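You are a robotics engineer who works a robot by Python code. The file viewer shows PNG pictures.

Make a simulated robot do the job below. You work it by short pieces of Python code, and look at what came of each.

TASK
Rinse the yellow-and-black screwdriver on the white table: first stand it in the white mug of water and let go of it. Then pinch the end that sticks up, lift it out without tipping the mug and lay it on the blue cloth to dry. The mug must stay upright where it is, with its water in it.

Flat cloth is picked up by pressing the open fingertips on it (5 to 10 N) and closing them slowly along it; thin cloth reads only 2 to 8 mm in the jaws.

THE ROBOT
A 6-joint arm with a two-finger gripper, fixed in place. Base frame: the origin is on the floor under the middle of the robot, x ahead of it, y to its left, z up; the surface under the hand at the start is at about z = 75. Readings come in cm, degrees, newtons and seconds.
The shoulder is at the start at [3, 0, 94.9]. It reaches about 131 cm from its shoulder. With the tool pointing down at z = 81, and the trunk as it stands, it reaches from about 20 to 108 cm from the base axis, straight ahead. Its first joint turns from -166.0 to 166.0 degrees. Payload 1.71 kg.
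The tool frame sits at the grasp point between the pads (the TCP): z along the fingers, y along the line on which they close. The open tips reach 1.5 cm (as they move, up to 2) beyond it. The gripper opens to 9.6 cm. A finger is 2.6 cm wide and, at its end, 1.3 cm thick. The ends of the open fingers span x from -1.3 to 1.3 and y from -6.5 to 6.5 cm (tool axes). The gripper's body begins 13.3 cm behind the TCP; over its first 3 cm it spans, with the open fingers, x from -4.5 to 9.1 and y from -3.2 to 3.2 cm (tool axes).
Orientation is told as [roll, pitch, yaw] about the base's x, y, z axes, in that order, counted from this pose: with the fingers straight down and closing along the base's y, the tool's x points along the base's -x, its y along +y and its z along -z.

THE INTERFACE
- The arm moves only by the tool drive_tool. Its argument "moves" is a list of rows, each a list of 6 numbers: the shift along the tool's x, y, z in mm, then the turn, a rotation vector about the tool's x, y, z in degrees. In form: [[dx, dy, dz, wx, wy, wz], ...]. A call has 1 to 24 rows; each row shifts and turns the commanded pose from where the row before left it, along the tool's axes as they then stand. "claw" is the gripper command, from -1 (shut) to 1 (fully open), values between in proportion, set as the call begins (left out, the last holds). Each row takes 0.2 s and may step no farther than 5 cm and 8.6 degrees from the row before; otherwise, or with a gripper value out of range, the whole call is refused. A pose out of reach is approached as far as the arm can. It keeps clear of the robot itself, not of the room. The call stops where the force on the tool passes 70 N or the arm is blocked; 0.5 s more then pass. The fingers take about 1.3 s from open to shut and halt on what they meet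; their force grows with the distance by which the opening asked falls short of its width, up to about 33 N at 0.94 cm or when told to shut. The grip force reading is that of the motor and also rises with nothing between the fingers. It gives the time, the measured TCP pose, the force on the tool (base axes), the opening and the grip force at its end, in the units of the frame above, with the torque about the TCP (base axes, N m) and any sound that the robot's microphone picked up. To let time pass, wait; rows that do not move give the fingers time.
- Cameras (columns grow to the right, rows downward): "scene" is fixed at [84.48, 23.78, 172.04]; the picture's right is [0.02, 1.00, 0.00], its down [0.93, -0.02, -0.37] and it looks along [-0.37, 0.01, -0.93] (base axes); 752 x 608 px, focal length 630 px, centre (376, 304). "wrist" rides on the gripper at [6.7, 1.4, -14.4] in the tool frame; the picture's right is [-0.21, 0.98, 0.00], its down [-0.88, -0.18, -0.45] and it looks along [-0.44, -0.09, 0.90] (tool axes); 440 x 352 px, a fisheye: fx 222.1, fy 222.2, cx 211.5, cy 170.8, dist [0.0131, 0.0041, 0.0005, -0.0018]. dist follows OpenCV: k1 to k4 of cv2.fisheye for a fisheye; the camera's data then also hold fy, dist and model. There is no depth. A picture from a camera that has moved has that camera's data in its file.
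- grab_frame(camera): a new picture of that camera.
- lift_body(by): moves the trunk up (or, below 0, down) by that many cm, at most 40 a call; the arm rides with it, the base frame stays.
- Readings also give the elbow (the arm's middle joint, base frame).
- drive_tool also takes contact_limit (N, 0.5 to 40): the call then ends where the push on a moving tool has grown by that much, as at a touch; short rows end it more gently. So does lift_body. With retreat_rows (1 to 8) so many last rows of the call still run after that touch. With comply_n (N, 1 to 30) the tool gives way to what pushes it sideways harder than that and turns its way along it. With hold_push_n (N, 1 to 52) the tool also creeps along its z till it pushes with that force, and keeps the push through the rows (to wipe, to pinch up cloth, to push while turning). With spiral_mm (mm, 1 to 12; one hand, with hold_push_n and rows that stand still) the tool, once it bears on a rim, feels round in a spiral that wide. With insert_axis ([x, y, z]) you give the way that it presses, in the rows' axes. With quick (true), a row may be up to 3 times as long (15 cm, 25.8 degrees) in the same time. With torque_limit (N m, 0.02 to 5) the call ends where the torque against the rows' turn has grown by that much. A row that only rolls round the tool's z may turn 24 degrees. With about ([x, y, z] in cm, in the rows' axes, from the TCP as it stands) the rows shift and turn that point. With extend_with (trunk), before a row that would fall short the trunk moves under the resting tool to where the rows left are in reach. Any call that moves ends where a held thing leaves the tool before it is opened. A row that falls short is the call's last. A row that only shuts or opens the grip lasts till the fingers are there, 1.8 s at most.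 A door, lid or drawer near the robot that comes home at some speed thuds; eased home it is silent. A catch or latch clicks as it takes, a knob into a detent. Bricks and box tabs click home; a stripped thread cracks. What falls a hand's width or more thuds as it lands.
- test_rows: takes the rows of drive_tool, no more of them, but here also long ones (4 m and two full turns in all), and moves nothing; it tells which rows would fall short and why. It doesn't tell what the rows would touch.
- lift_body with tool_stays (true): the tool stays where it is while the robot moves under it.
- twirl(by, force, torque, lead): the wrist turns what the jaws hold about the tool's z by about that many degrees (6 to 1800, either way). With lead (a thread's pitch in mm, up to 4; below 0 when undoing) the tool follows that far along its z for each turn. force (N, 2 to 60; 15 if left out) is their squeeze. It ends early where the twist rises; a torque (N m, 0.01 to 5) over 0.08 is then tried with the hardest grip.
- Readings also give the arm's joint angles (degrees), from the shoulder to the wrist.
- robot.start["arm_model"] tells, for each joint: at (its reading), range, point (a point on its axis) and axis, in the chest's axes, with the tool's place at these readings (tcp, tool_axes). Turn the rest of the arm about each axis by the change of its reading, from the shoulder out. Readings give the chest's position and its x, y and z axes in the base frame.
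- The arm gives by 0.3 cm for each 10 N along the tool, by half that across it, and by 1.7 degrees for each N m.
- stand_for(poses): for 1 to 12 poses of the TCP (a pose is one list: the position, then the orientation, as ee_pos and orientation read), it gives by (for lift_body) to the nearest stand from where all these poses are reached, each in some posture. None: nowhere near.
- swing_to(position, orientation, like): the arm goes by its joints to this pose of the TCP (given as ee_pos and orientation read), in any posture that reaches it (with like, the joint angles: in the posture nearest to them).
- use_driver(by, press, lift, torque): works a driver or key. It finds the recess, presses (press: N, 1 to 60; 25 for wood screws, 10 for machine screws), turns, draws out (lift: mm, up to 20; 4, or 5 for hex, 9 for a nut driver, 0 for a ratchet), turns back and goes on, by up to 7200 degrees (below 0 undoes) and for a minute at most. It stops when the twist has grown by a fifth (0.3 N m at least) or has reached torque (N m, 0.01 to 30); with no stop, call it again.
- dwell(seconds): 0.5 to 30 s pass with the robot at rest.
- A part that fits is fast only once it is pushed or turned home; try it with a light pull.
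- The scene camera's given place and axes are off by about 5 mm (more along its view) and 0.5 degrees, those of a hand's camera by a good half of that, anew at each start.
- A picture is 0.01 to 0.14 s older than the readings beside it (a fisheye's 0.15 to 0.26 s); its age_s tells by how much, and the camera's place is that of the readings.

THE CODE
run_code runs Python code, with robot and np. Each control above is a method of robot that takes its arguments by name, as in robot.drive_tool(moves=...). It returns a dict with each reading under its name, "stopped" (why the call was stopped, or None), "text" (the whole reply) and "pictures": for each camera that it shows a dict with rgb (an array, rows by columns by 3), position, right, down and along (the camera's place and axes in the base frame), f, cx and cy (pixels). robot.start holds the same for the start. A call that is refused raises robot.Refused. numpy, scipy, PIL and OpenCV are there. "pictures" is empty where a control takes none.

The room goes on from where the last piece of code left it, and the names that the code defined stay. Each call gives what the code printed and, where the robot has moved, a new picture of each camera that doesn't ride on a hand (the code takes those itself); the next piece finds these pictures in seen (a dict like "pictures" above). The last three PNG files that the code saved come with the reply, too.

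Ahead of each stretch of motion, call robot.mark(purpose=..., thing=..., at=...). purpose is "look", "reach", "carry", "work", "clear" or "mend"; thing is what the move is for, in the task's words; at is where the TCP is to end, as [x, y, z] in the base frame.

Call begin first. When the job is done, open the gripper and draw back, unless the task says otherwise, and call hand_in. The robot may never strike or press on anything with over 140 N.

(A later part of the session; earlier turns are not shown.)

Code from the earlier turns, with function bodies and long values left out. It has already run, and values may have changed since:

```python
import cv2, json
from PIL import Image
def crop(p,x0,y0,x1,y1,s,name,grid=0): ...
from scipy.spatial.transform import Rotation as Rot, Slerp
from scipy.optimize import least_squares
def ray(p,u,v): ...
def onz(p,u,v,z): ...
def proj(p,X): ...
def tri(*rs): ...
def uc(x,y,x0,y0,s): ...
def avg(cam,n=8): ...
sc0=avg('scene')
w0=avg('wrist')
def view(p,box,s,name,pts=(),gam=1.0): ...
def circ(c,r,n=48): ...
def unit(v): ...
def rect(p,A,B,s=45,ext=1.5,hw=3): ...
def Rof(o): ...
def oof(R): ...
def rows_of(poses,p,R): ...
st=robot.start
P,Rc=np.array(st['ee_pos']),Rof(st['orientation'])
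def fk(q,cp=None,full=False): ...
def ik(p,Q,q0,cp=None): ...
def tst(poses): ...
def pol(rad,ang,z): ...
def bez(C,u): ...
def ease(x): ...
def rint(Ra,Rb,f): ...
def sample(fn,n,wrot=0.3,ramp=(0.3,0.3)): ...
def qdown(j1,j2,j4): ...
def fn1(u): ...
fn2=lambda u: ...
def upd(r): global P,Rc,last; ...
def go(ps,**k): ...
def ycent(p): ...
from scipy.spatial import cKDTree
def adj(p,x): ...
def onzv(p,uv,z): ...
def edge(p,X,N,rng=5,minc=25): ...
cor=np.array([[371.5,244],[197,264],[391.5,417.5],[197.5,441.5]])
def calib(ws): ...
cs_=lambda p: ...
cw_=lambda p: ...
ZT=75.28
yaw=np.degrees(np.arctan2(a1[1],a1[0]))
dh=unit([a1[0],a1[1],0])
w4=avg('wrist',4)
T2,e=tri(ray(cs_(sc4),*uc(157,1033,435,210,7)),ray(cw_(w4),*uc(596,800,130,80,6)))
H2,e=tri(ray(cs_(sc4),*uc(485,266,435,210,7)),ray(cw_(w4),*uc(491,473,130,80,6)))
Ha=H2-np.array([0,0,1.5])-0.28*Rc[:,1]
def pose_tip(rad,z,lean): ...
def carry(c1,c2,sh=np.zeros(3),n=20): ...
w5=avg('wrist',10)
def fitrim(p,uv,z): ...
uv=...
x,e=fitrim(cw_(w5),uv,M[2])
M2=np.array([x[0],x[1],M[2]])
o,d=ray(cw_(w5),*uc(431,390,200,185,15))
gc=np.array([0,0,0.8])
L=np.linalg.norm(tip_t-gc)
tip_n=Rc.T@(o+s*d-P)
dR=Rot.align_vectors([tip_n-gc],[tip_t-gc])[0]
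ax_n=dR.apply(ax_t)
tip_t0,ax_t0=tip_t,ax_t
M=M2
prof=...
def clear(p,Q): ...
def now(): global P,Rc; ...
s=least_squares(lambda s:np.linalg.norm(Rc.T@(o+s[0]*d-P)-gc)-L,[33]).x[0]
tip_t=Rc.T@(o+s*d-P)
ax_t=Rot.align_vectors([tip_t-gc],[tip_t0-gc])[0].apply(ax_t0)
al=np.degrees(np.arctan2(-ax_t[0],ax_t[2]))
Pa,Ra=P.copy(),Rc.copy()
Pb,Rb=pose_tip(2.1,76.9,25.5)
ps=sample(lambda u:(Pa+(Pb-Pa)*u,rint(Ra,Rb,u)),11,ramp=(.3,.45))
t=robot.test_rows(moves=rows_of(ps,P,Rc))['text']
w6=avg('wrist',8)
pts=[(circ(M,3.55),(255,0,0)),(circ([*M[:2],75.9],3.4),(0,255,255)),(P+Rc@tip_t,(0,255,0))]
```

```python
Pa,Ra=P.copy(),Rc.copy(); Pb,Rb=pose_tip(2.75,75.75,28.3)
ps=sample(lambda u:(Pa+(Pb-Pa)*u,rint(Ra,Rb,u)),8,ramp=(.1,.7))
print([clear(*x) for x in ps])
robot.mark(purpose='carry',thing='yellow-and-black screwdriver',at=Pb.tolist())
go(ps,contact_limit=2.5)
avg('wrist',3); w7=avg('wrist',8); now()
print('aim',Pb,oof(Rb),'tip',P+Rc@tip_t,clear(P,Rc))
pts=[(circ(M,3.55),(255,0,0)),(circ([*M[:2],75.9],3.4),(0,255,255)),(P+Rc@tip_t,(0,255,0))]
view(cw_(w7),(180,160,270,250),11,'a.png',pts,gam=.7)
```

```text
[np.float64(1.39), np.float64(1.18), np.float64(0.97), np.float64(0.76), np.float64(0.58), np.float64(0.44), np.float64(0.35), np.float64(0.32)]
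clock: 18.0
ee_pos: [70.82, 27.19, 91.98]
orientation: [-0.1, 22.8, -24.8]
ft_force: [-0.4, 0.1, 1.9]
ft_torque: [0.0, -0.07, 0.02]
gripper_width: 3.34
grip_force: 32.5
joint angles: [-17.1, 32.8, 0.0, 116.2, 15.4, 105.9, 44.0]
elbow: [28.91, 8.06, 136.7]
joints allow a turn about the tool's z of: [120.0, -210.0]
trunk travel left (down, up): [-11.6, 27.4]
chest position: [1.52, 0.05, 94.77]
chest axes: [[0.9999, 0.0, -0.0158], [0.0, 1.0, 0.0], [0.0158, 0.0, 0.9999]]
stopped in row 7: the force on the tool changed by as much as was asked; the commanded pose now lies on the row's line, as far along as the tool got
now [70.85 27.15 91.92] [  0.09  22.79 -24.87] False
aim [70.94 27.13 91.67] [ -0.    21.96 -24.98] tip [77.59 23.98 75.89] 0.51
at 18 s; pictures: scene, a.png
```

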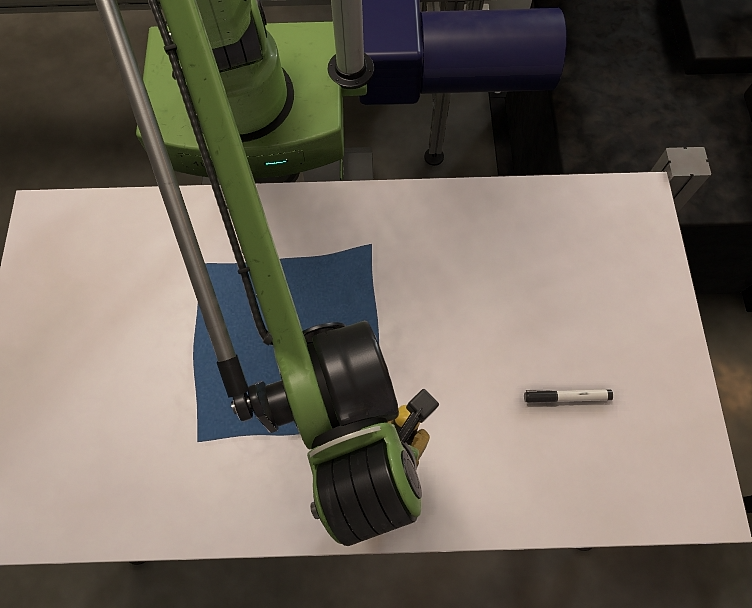

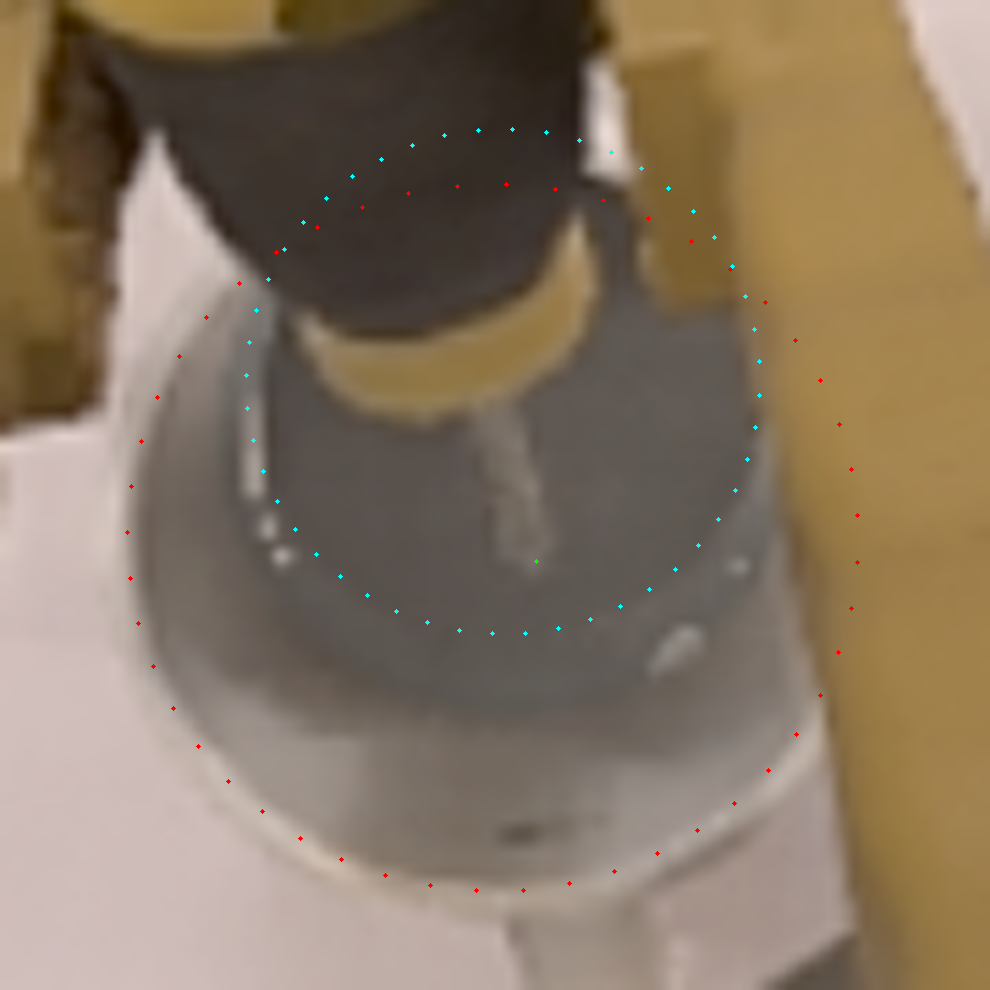

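```python
robot.mark(purpose='clear',thing='yellow-and-black screwdriver',at=P.tolist())
upd(robot.drive_tool(moves=[[0]*6],claw=1))
upd(robot.dwell(seconds=2))
w8=avg('wrist',8); sc8=avg('scene',4); now()
pts=[(circ(M,3.55),(255,0,0)),(circ([*M[:2],75.9],3.4),(0,255,255)),(P+Rc@tip_t,(0,255,0))]
view(cw_(w8),(120,70,310,260),5,'a.png',pts,gam=.7)
view(cs_(sc8),(370,370,470,480),8,'b.png',gam=.7)
```

```text
clock: 19.4
ee_pos: [70.86, 27.17, 92.0]
orientation: [0.1, 22.4, -24.8]
ft_force: [-0.5, -0.4, -0.2]
mean force: [0.21, 0.24, -0.06]
ft_torque: [0.03, 0.0, 0.04]
gripper_width: 9.55
grip_force: 0.0
joint angles: [-17.2, 32.6, 0.0, 116.2, 15.1, 105.6, 43.9]
elbow: [28.69, 8.16, 136.86]
joints allow a turn about the tool's z of: [120.0, -210.0]
trunk travel left (down, up): [-11.6, 27.4]
chest position: [1.52, 0.06, 94.77]
chest axes: [[0.9999, 0.0, -0.0158], [0.0, 1.0, -0.0001], [0.0158, 0.0001, 0.9999]]
clock: 21.4
ee_pos: [70.86, 27.16, 91.99]
orientation: [0.1, 22.4, -24.8]
ft_force: [0.2, 0.0, -0.2]
mean force: [-0.06, -0.01, -0.21]
ft_torque: [0.0, 0.02, 0.04]
gripper_width: 9.55
grip_force: 0.0
joint angles: [-17.2, 32.6, 0.0, 116.2, 15.1, 105.6, 43.9]
elbow: [28.69, 8.16, 136.86]
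trunk travel left (down, up): [-11.6, 27.4]
chest position: [1.52, 0.06, 94.77]
chest axes: [[0.9999, 0.0, -0.0158], [0.0, 1.0, -0.0001], [0.0158, 0.0001, 0.9999]]
now [70.97 27.03 91.94] [  0.08  22.32 -24.85] False
at 21 s; pictures: scene, a.png, b.png
```

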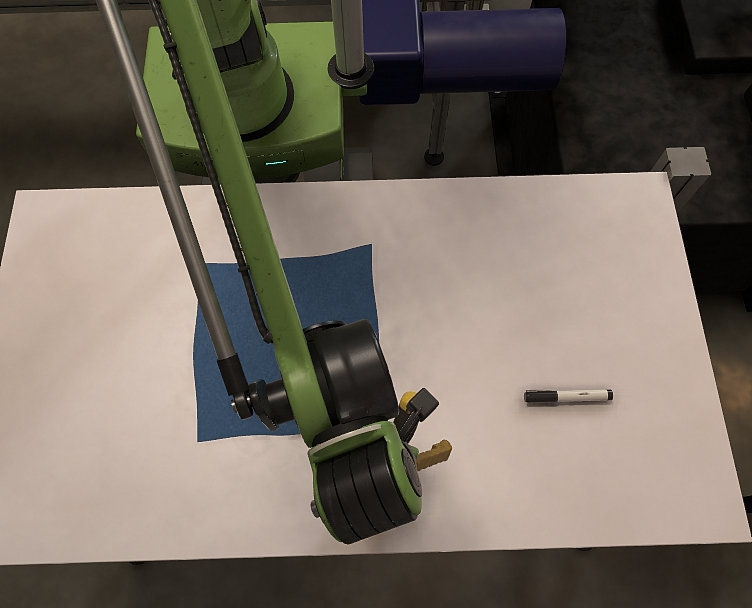

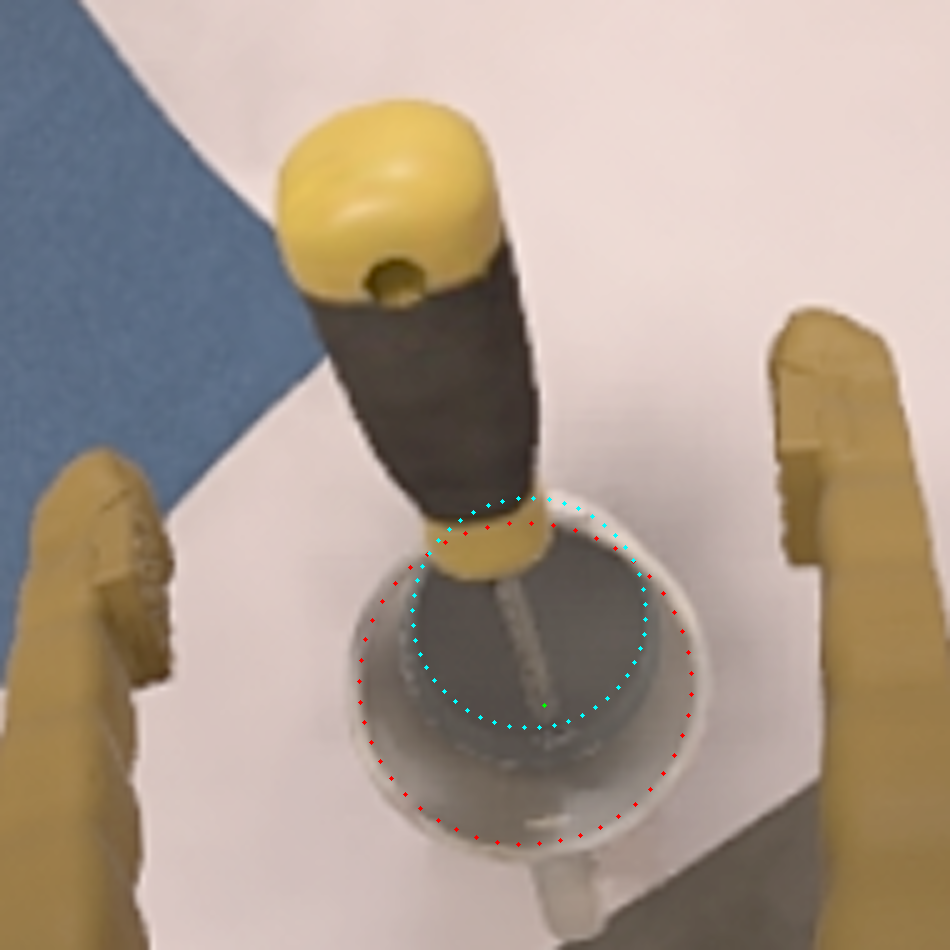

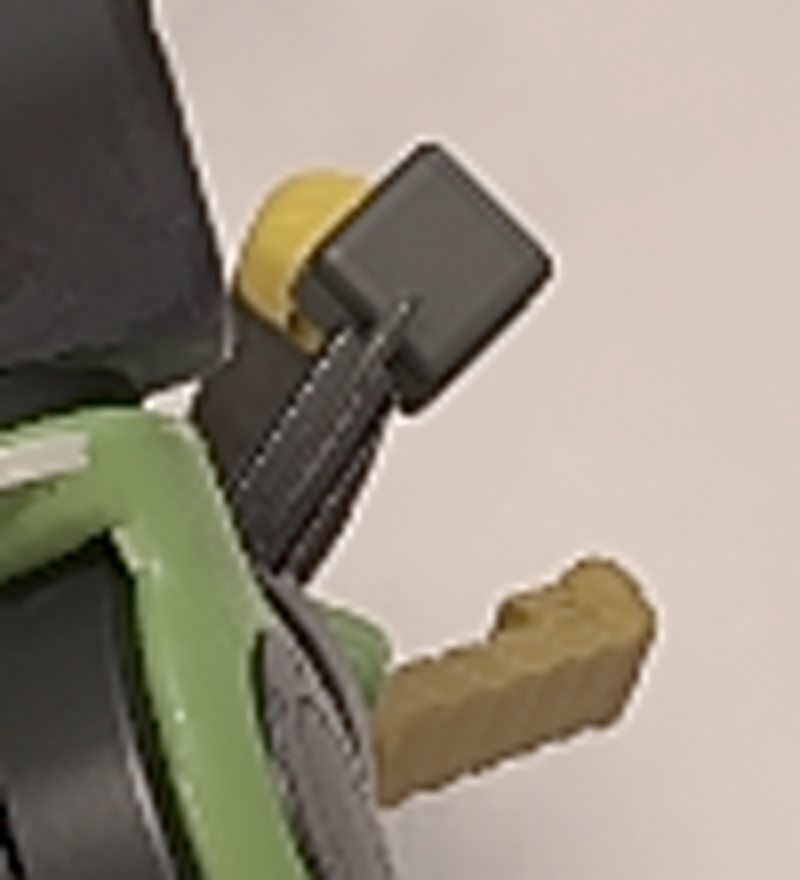

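```python
p8=cw_(w8)
T8=onz(p8,*uc(549,724,120,70,5),75.95); print(T8,(T8-M)@dh,np.linalg.norm((T8-M)[:2]))
o,d=ray(p8,*uc(396,281,120,70,5)); LH=np.linalg.norm(T2-H2)
s=least_squares(lambda s:np.linalg.norm(o+s[0]*d-T8)-LH,[13]).x[0]; H8=o+s*d; print(H8,s)
# rigid model from the first grasp: axis a, side y, up n
a=unit(T2-Ha); yv=unit(np.cross([0,0,1.],a)); nv=np.cross(a,yv); F2=np.c_[a,yv,nv]; h_loc=F2.T@(H2-T2); print(h_loc)
def Fof(yw,lean): return Rot.from_euler('yz',[90-lean,yw],degrees=True).as_matrix()
r=least_squares(lambda x:T8+Fof(*x)@h_loc-H8,[yaw,33]); yw8,lean8=r.x; F8=Fof(*r.x); print(r.x,r.fun)
def model(T,F):
    out=[]; an=np.linspace(0,2*np.pi,28,endpoint=False)
    for s_,r_ in ((0,.2),(11.6,1.27),(13.2,1.17),(17,1.6),(19.9,1.58)):
        c,sn=np.cos(an),np.sin(an); k=(abs(c)**2.6+abs(sn)**2.6)**(-1/2.6)
        out.append(T-s_*F[:,0]+r_*((k*c)[:,None]*F[:,1]+.95*(k*sn)[:,None]*F[:,2]))
    return np.vstack(out)
view(p8,(120,70,310,260),5,'a.png',[(model(T8,F8),(255,0,0))],gam=.7)
view(cs_(sc8),(370,370,470,480),8,'b.png',[(model(T8,F8),(255,0,0))],gam=.7)
view(cw_(w4),(120,70,310,260),5,'c.png',[(model(T2,F2),(255,0,0))],gam=.7)
```

```text
[78.4  23.59 75.95] 3.328369939820545 3.328385501443555
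[68.22 28.08 92.7 ] 15.206544816992333
[-20.05   0.28   1.5 ]
[-22.37  37.86] [-0. -0.  0.]
at 21 s; pictures: a.png, b.png, c.png
```

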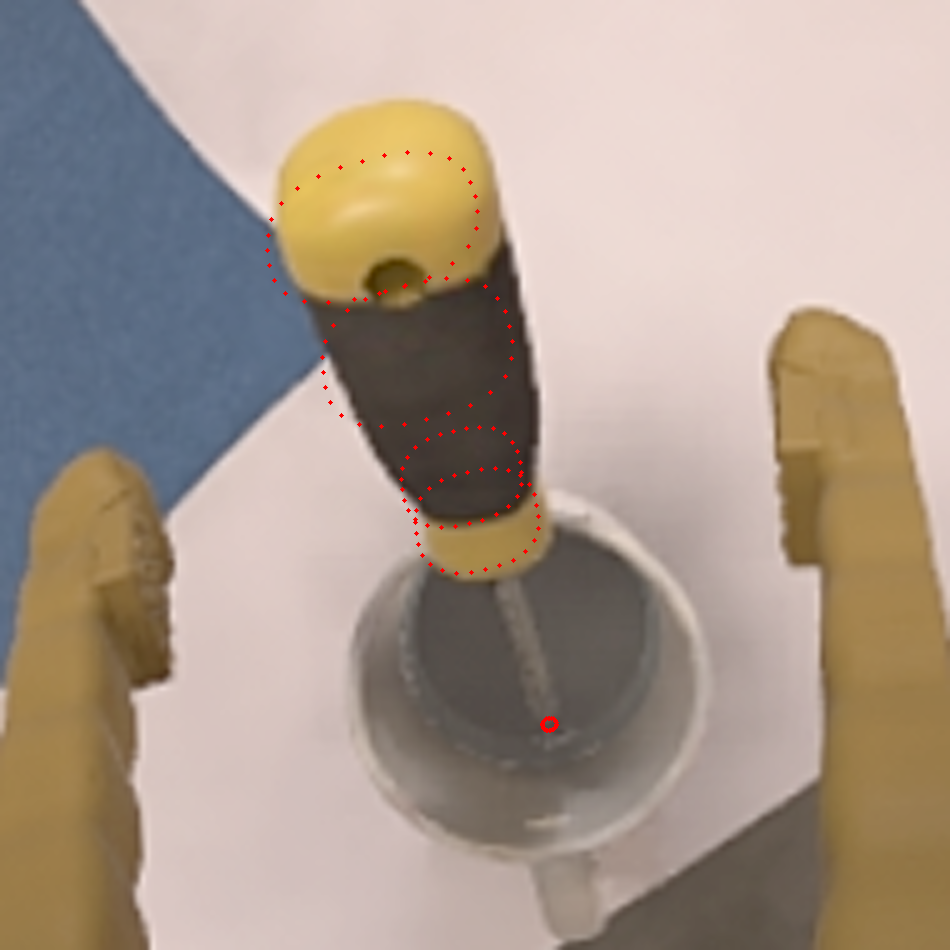

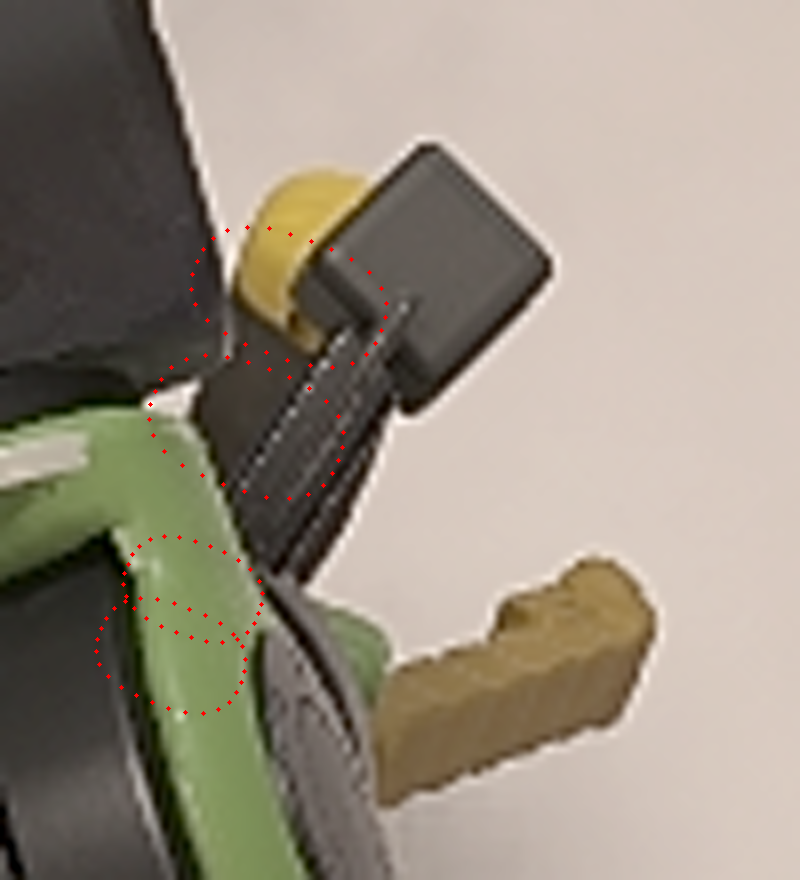

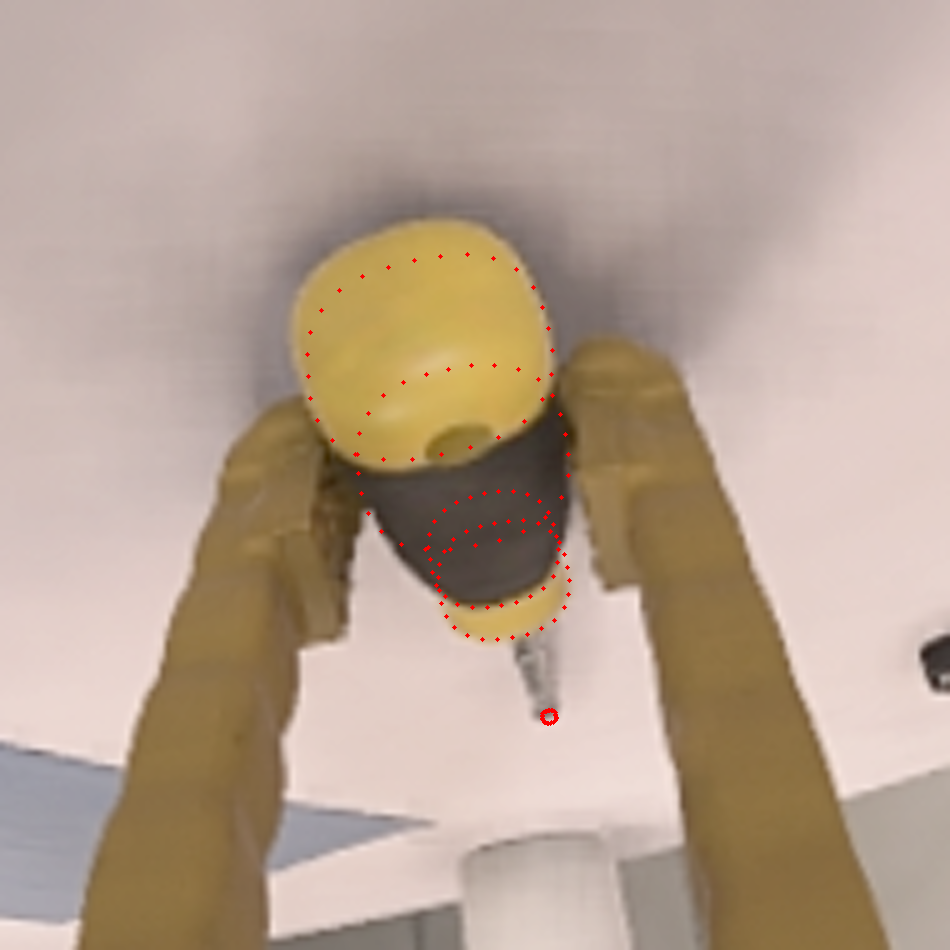

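```python
h8=np.array([-20.05,-0.05,1.52])
r=least_squares(lambda x:T8+Fof(*x)@h8-H8,[yaw,33]); yw8,lean8=r.x; F8=Fof(*r.x); print(r.x)
view(p8,(120,70,310,260),5,'a.png',[(model(T8,F8),(255,0,0))],gam=.7)
print('first grasp in screwdriver frame',F2.T@(np.array([39.99,44.96,77.58])-T2))
G2=T8+F8@np.array([-18.0,0,0.75]); Rg2=Rof([0,17,yw8]); print(G2)
tip2=Rg2.T@(T8-G2); ax2=Rg2.T@F8[:,0]; al2=np.degrees(np.arctan2(-ax2[0],ax2[2])); print(tip2,al2)
CL=onzv(cs_(sc0),cor,ZT); print(CL,CL.mean(0))
for yl in (yw8,-10,0):
    Rl=Rof([0,al2-1.4-86.5,yl]); dl=Rot.from_euler('z',yl,degrees=True).apply([1,0,0]); Pl=CL.mean(0)-6*dl; Pl[2]=77.8
    print(Pl,oof(Rl),robot.test_rows(moves=rows_of([(G2,Rg2),(G2+[0,0,12]-4*dh,Rg2),(Pl+[0,0,5],Rl),(Pl,Rl),(Pl+[0,0,14]-4*dl,Rl)],P,Rc))['text'])
```

```text
[-24.07  37.93]
first grasp in screwdriver frame [-17.64  -0.13   0.8 ]
[68.84 27.86 90.61]
[-14.3    0.    10.96] 54.929272460237094
[[35.21 24.43 75.28]
 [38.2  -5.31 75.28]
 [65.25 26.82 75.28]
 [68.13 -2.91 75.28]] [51.7  10.76 75.28]
[46.22 13.21 77.8 ] [ -0.   -32.97 -24.07] every row is in reach
[45.79 11.8  77.8 ] [  0.   -32.97 -10.  ] every row is in reach
[45.7  10.76 77.8 ] [  0.   -32.97   0.  ] every row is in reach
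at 21 s; pictures: scene, a.png
```

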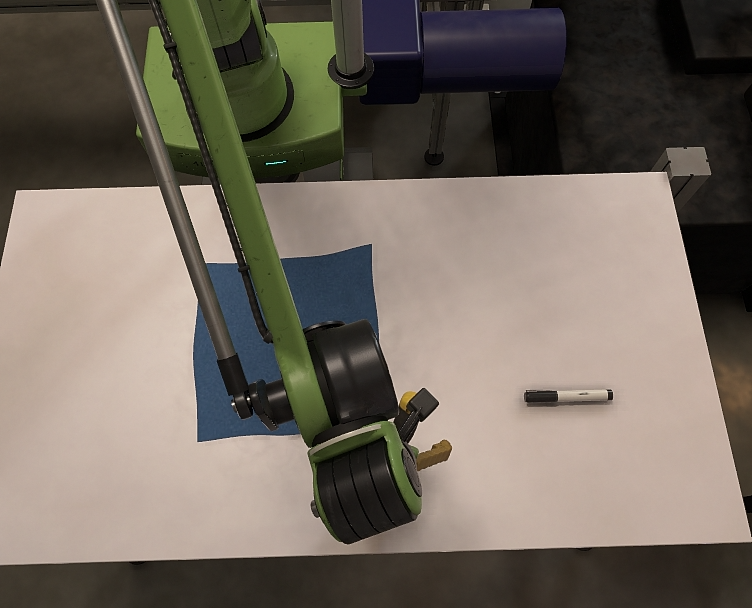

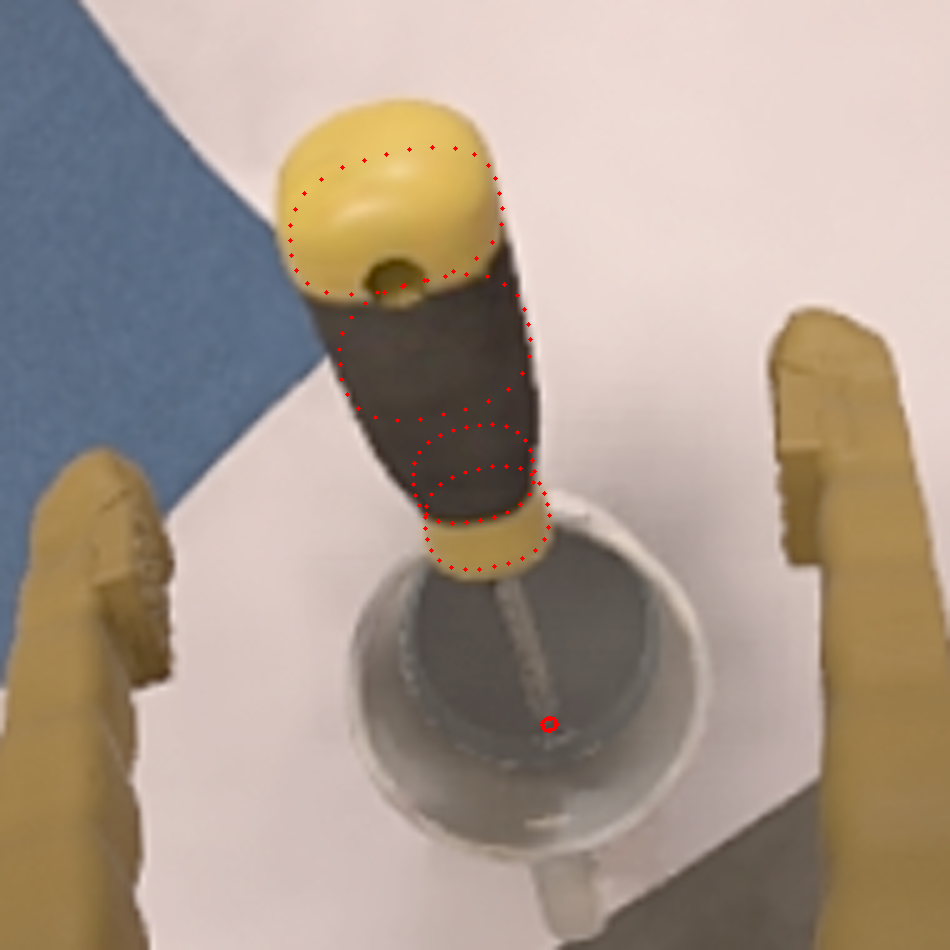

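```python
G2=T8+F8@np.array([-18.0,-0.1,0.8])
Pa,Ra=P.copy(),Rc.copy()
ps=sample(lambda u:(Pa+(G2-Pa)*u,rint(Ra,Rg2,u)),5,ramp=(.3,.5))
robot.mark(purpose='reach',thing='end of the screwdriver that sticks up',at=G2.tolist())
go(ps,claw=0.2)
print('off',Rg2.T@(P-G2))
assert abs((Rg2.T@(P-G2))[1])<0.35
upd(robot.drive_tool(moves=[[0]*6],claw=-1))
avg('wrist',3); w9=avg('wrist',8); now()
view(cw_(w9),(120,70,310,260),5,'a.png',[(model(T8,F8),(255,0,0)),(circ(M,3.55),(0,255,0))],gam=.7)
```

```text
clock: 22.8
ee_pos: [68.7, 27.84, 90.81]
orientation: [-0.1, 17.0, -24.1]
ft_force: [-0.6, -0.5, 0.5]
ft_torque: [-0.03, 0.0, -0.02]
gripper_width: 5.77
grip_force: 0.1
joint angles: [-19.4, 29.5, 0.0, 119.0, 11.4, 101.5, 44.6]
elbow: [26.53, 7.92, 138.15]
joints allow a turn about the tool's z of: [120.0, -210.0]
trunk travel left (down, up): [-11.6, 27.4]
chest position: [1.5, 0.06, 94.77]
chest axes: [[0.9999, 0.0, -0.0156], [0.0, 1.0, -0.0001], [0.0156, 0.0001, 0.9999]]
off [ 0.2   0.02 -0.12]
clock: 24.0
ee_pos: [68.83, 27.85, 90.62]
orientation: [-0.1, 17.2, -24.0]
ft_force: [0.0, 1.5, 0.4]
mean force: [-0.25, 0.36, 0.38]
ft_torque: [0.07, -0.01, 0.06]
gripper_width: 3.23
grip_force: 32.7
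joint angles: [-19.3, 29.6, 0.0, 119.0, 11.6, 101.6, 44.5]
elbow: [26.41, 8.31, 138.07]
joints allow a turn about the tool's z of: [120.0, -210.0]
trunk travel left (down, up): [-11.6, 27.4]
chest position: [1.51, 0.06, 94.77]
chest axes: [[0.9999, 0.0, -0.0157], [0.0, 1.0, -0.0001], [0.0157, 0.0001, 0.9999]]
now [68.88 27.7  90.72] [ -0.16  17.14 -24.07] False
at 24 s; pictures: scene, a.png
```

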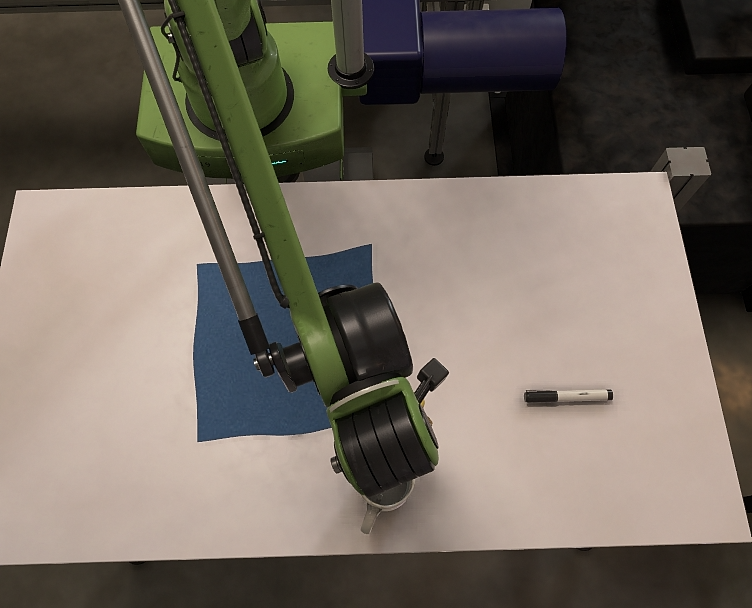

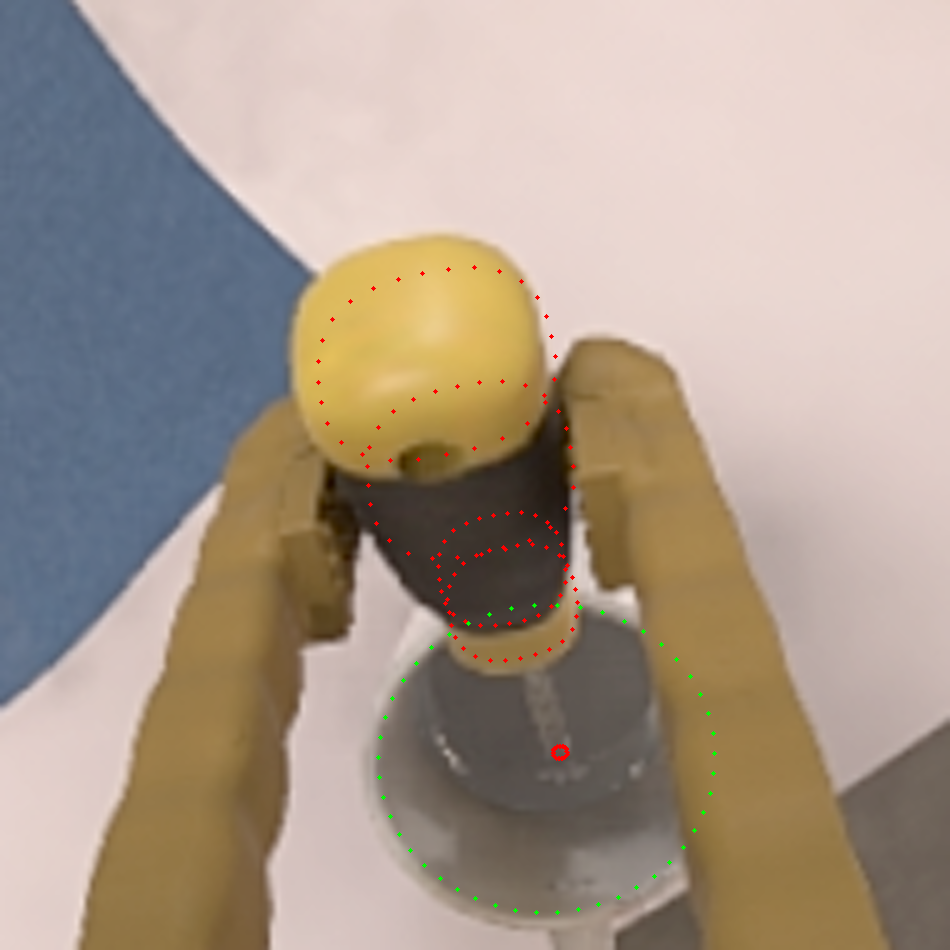

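```python
P=np.array(last['ee_pos'],float); Rc=Rof(last['orientation'])
Pa,Ra=P.copy(),Rc.copy(); tip_t=Ra.T@(T8-Pa); ax_t=Ra.T@F8[:,0]
Pb=Pa+np.array([0,0,11.6])-4.3*dh
ps=sample(lambda u:(Pa+(Pb-Pa)*u,Ra),11,ramp=(.5,.25))
print([clear(*x) for x in ps])
robot.mark(purpose='carry',thing='yellow-and-black screwdriver',at=[46.2,13.2,77.8])
go(ps)
avg('wrist',3); w10=avg('wrist',8)
print('tip',P+Rc@tip_t)
view(cw_(w10),(120,70,310,260),5,'a.png',[(P+Rc@tip_t,(255,0,0)),(circ(M,3.55),(0,255,0))],gam=.7)
```

```text
[np.float64(-0.28), np.float64(0.04), np.float64(0.34), np.float64(0.73), np.float64(1.18), np.float64(1.64), np.float64(2.11), np.float64(2.57), np.float64(2.97), np.float64(3.32), np.float64(3.51)]
clock: 26.6
ee_pos: [64.73, 29.74, 102.19]
orientation: [-0.2, 17.2, -24.1]
ft_force: [0.1, -0.1, -1.4]
ft_torque: [0.0, 0.03, 0.01]
gripper_width: 3.23
grip_force: 32.4
joint angles: [-21.9, 21.1, 0.0, 107.7, 12.0, 101.1, 47.2]
elbow: [19.65, 6.82, 141.4]
joints allow a turn about the tool's z of: [120.0, -210.0]
trunk travel left (down, up): [-11.6, 27.4]
chest position: [1.51, 0.05, 94.76]
chest axes: [[0.9999, 0.0, -0.0157], [0.0, 1.0, 0.0], [0.0157, 0.0, 0.9999]]
tip [74.29 25.45 87.52]
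at 27 s; pictures: scene, a.png
```

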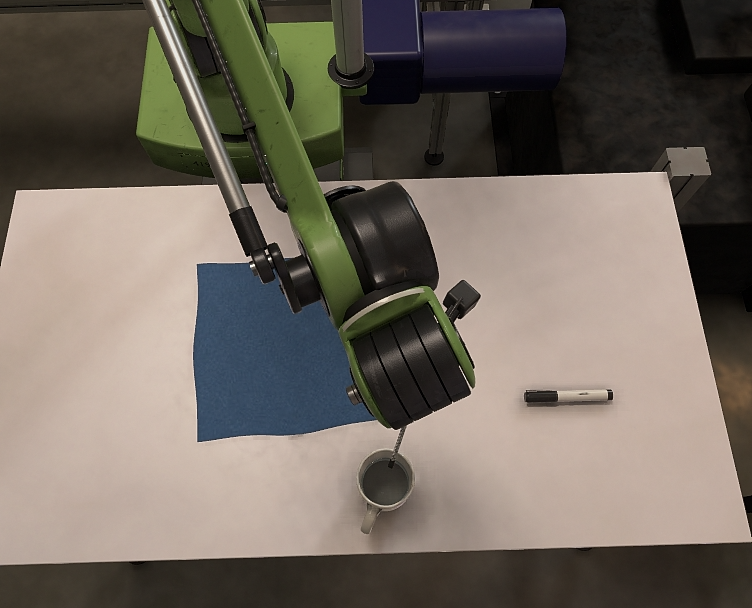

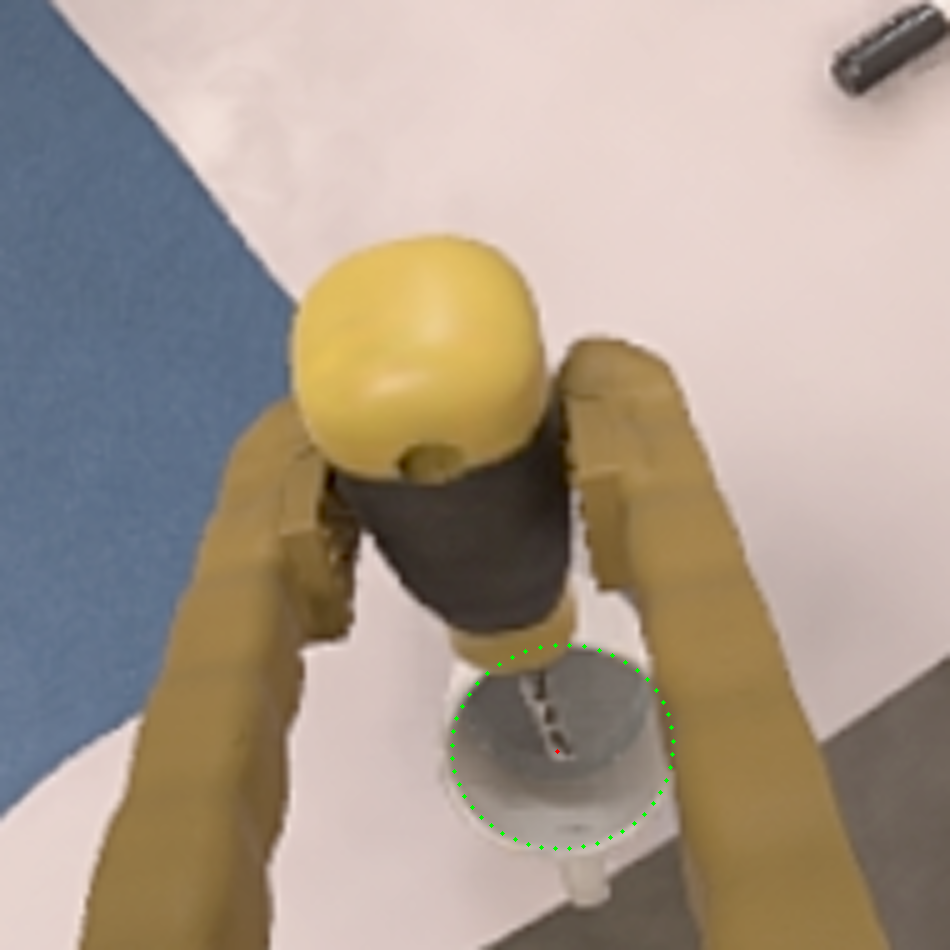

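```python
Pa,Ra=P.copy(),Rc.copy()
Rl=Rof([0,-31.3,yw8]); dl=Rot.from_euler('z',yw8,degrees=True).apply([1,0,0]); Pl=CL.mean(0)-6.6*dl; Pl[2]=78.6
C=[Pa,Pa+[-7,-7,0],Pl+[0,0,10],Pl]
ps=sample(lambda u:(bez(C,u),rint(Ra,Rl,ease(u/0.92))),18,ramp=(.25,.4))
for (p,Q),r in zip(ps,rows_of(ps,P,Rc)):
    tp=p+Q@tip_t; print(p,'tip',tp,round(np.linalg.norm((tp-M)[:2]),1),round(np.linalg.norm(r[:3]),1),round(np.linalg.norm(r[3:]),1))
    assert tp[2]>86.8 or np.linalg.norm((tp-M)[:2])>8
t=robot.test_rows(moves=rows_of(ps,P,Rc))['text']; assert t.startswith('every'),t
robot.mark(purpose='carry',thing='yellow-and-black screwdriver',at=[Pl[0],Pl[1],77.6])
go(ps)
avg('wrist',3); w11=avg('wrist',8); sc11=avg('scene',4)
print('tip',P+Rc@tip_t)
view(cw_(w11),(120,70,310,260),5,'a.png',[(P+Rc@tip_t,(255,0,0))],gam=.7)
view(cs_(sc11),(230,260,360,420),6,'b.png',[(P+Rc@tip_t,(255,0,0))],gam=.7)
```

```text
[ 64.37  29.38 102.18] tip [73.94 25.09 87.52] 1.4 5.1 0.0
[ 63.34  28.38 102.03] tip [73.05 24.02 87.48] 2.5 14.4 0.6
[ 61.81  26.95 101.55] tip [71.96 22.39 87.37] 4.3 21.5 1.9
[ 60.04  25.34 100.68] tip [70.93 20.46 87.17] 6.4 25.5 3.3
[58.27 23.78 99.54] tip [70.04 18.51 86.94] 8.4 26.2 4.2
[56.59 22.33 98.22] tip [69.25 16.68 86.7 ] 10.3 25.7 4.6
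[55.   20.99 96.77] tip [68.49 14.96 86.44] 12.2 25.4 4.8
[53.49 19.73 95.2 ] tip [67.73 13.37 86.15] 13.9 25.2 4.9
[52.05 18.54 93.5 ] tip [66.93 11.9  85.8 ] 15.6 25.3 4.8
[50.67 17.42 91.67] tip [66.09 10.55 85.34] 17.2 25.5 4.7
[49.37 16.37 89.69] tip [65.2   9.32 84.7 ] 18.7 25.8 4.5
[48.18 15.42 87.57] tip [64.29  8.25 83.81] 20.1 26.1 4.0
[47.18 14.63 85.38] tip [63.45  7.38 82.62] 21.3 25.4 3.2
[46.42 14.03 83.25] tip [62.77  6.75 81.13] 22.2 23.4 2.1
[45.95 13.66 81.34] tip [62.32  6.37 79.46] 22.7 20.0 0.8
[45.73 13.5  79.85] tip [62.11  6.21 77.98] 23.0 15.1 0.0
[45.68 13.45 78.92] tip [62.05  6.16 77.04] 23.1 9.4 0.0
[45.67 13.45 78.6 ] tip [62.05  6.16 76.72] 23.1 3.2 0.0
clock: 30.7
ee_pos: [46.06, 13.48, 78.6]
orientation: [0.3, -31.5, -24.2]
ft_force: [-0.7, 0.0, -0.6]
ft_torque: [0.04, 0.03, 0.02]
gripper_width: 3.23
grip_force: 32.7
joint angles: [-32.5, 10.7, 0.0, 160.1, -27.6, 72.5, 61.1]
elbow: [11.21, 4.98, 143.9]
joints allow a turn about the tool's z of: [110.0, -230.0]
trunk travel left (down, up): [-11.6, 27.4]
chest position: [1.49, 0.06, 94.76]
chest axes: [[0.9999, 0.0, -0.0155], [0.0, 1.0, -0.0001], [0.0155, 0.0001, 0.9999]]
tip [62.45  6.2  76.79]
at 31 s; pictures: scene, a.png, b.png
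```

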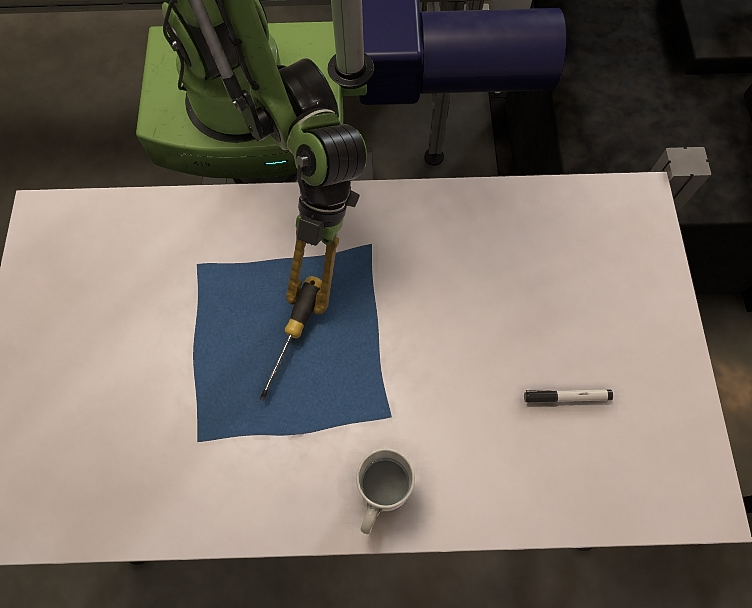

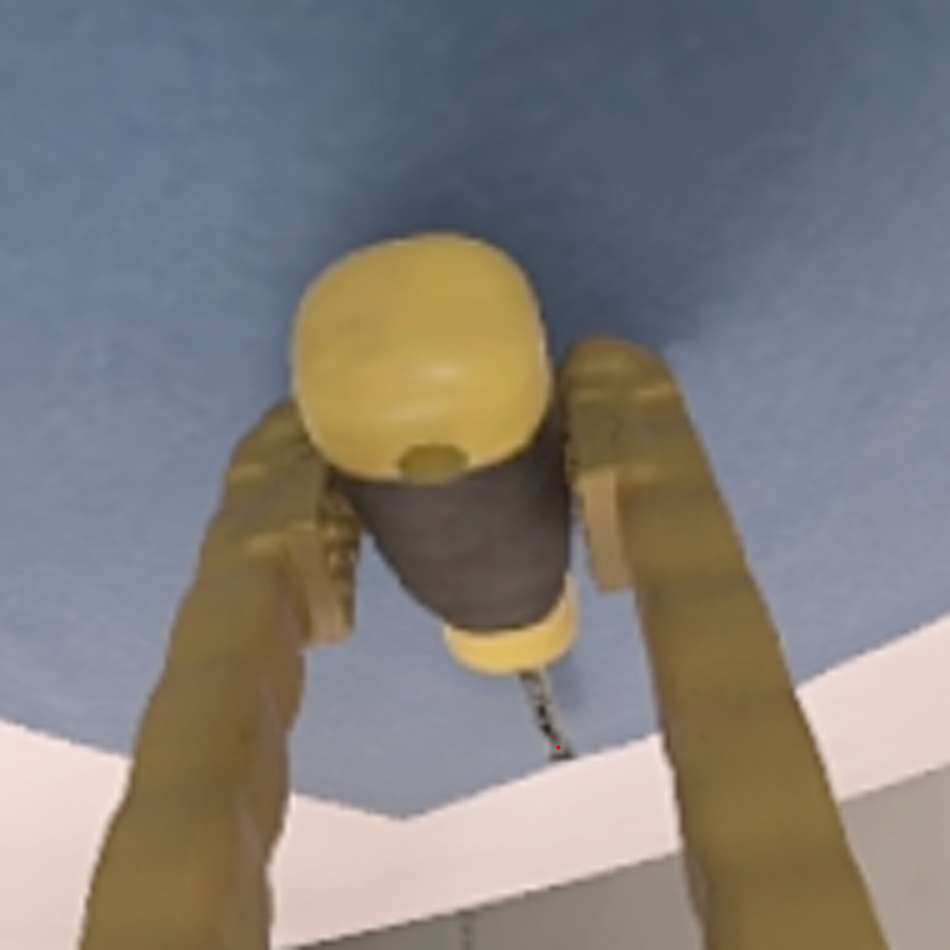

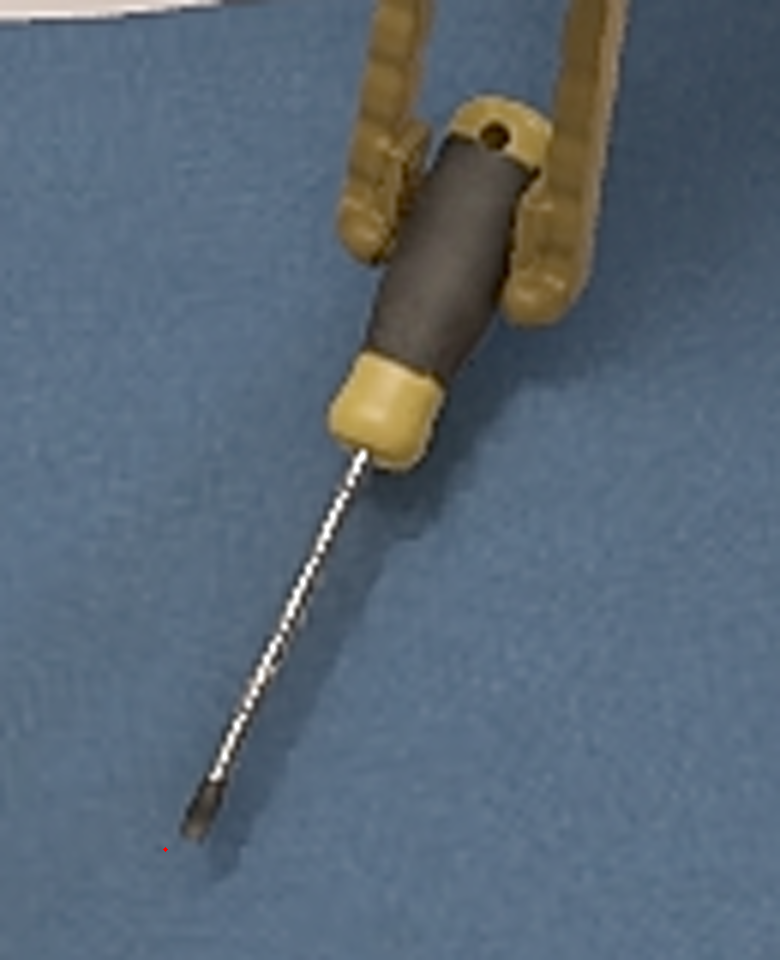

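```python
now()
Pa,Ra=P.copy(),Rc.copy(); Pb=Pa.copy(); Pb[2]=77.15; Rb=Rof(oof(Ra)+[0,0.8,0])
ps=sample(lambda u:(Pa+(Pb-Pa)*u,rint(Ra,Rb,min(1,u*1.5))),8,ramp=(.08,.6))
robot.mark(purpose='carry',thing='yellow-and-black screwdriver',at=[Pb[0],Pb[1],77.5])
go(ps,contact_limit=2.5)
w12=avg('wrist',6)
view(cw_(w12),(120,70,310,260),5,'a.png',gam=.7)
```

```text
now [46.14 13.37 78.87] [  0.23 -31.54 -24.29] False
clock: 32.5
ee_pos: [46.0, 13.32, 77.26]
orientation: [-0.1, -31.2, -24.0]
ft_force: [-0.2, 0.7, 1.1]
ft_torque: [-0.01, -0.07, 0.01]
gripper_width: 3.23
grip_force: 32.9
joint angles: [-32.3, 13.3, 0.0, 162.9, -27.2, 72.8, 60.7]
elbow: [13.03, 6.05, 143.49]
joints allow a turn about the tool's z of: [110.0, -230.0]
trunk travel left (down, up): [-11.6, 27.4]
chest position: [1.49, 0.05, 94.76]
chest axes: [[0.9999, 0.0, -0.0155], [0.0, 1.0, 0.0], [0.0155, 0.0, 0.9999]]
stopped in row 7: the force on the tool changed by as much as was asked; the commanded pose now lies on the row's line, as far along as the tool got
at 33 s; pictures: scene, a.png
```

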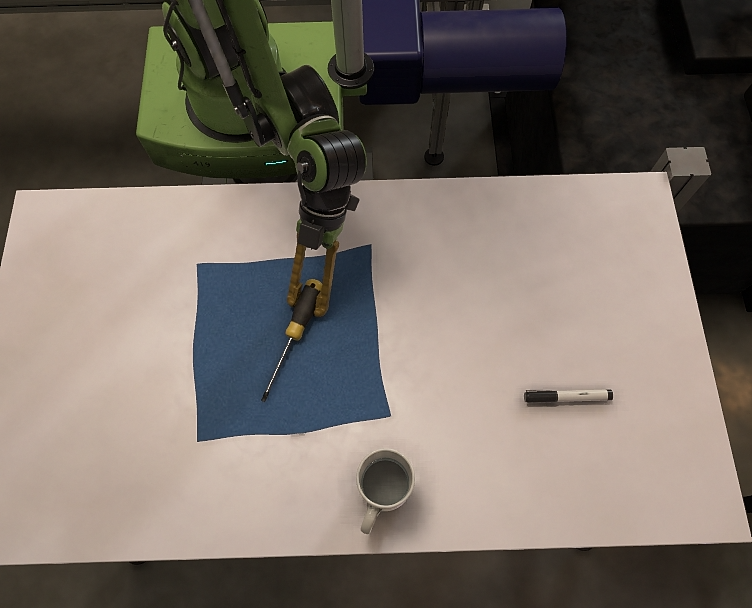

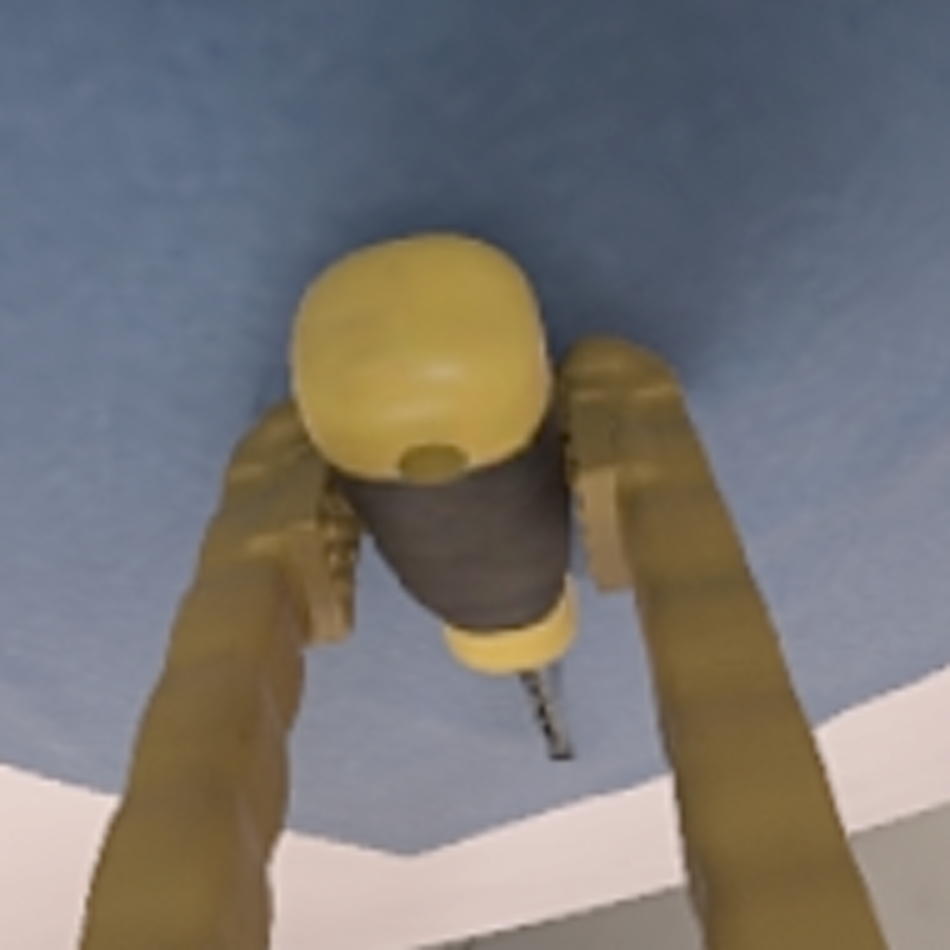

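```python
Pa,Ra=P.copy(),Rc.copy(); Pb=Pa+np.array([0,0,18.])
ps=sample(lambda u:(Pa+(Pb-Pa)*u,Ra),9,ramp=(.45,.3))
t=robot.test_rows(moves=rows_of(ps,P,Rc))['text']; assert t.startswith('every'),t
robot.mark(purpose='clear',thing='yellow-and-black screwdriver',at=Pb.tolist())
upd(robot.drive_tool(moves=[[0]*6],claw=0.2))
upd(robot.drive_tool(moves=rows_of(ps,Pa,Ra),claw=1))
avg('wrist',3); w13=avg('wrist',6); sc13=avg('scene',6)
view(w13,(0,0,440,352),2,'a.png')
Image.fromarray(cv2.resize(np.hstack([sc0['rgb'][435:545,340:440],sc13['rgb'][435:545,340:440]]),None,fx=6,fy=6,interpolation=cv2.INTER_CUBIC)).save('b.png')
```

```text
clock: 33.5
ee_pos: [46.05, 13.39, 77.29]
orientation: [0.1, -30.9, -24.0]
ft_force: [0.3, 0.3, 0.3]
mean force: [0.04, 0.12, 0.21]
ft_torque: [0.0, -0.02, -0.03]
gripper_width: 5.75
grip_force: 0.1
joint angles: [-32.3, 13.3, 0.0, 162.9, -27.2, 72.8, 60.7]
elbow: [13.03, 6.05, 143.49]
joints allow a turn about the tool's z of: [110.0, -230.0]
trunk travel left (down, up): [-11.6, 27.4]
chest position: [1.5, 0.05, 94.76]
chest axes: [[0.9999, 0.0, -0.0156], [0.0, 1.0, 0.0], [0.0156, 0.0, 0.9999]]
clock: 35.7
ee_pos: [46.04, 13.42, 95.25]
orientation: [-0.1, -30.8, -23.9]
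ft_force: [-0.6, -0.6, -0.6]
ft_torque: [0.01, -0.02, -0.01]
gripper_width: 9.56
grip_force: 0.1
joint angles: [-32.2, -15.8, 0.0, 123.6, -27.0, 72.8, 60.5]
elbow: [-8.61, -7.16, 142.64]
joints allow a turn about the tool's z of: [110.0, -230.0]
trunk travel left (down, up): [-11.6, 27.4]
chest position: [1.48, 0.05, 94.76]
chest axes: [[0.9999, 0.0, -0.0154], [0.0, 1.0, 0.0], [0.0154, 0.0, 0.9999]]
at 36 s; pictures: scene, a.png, b.png
```

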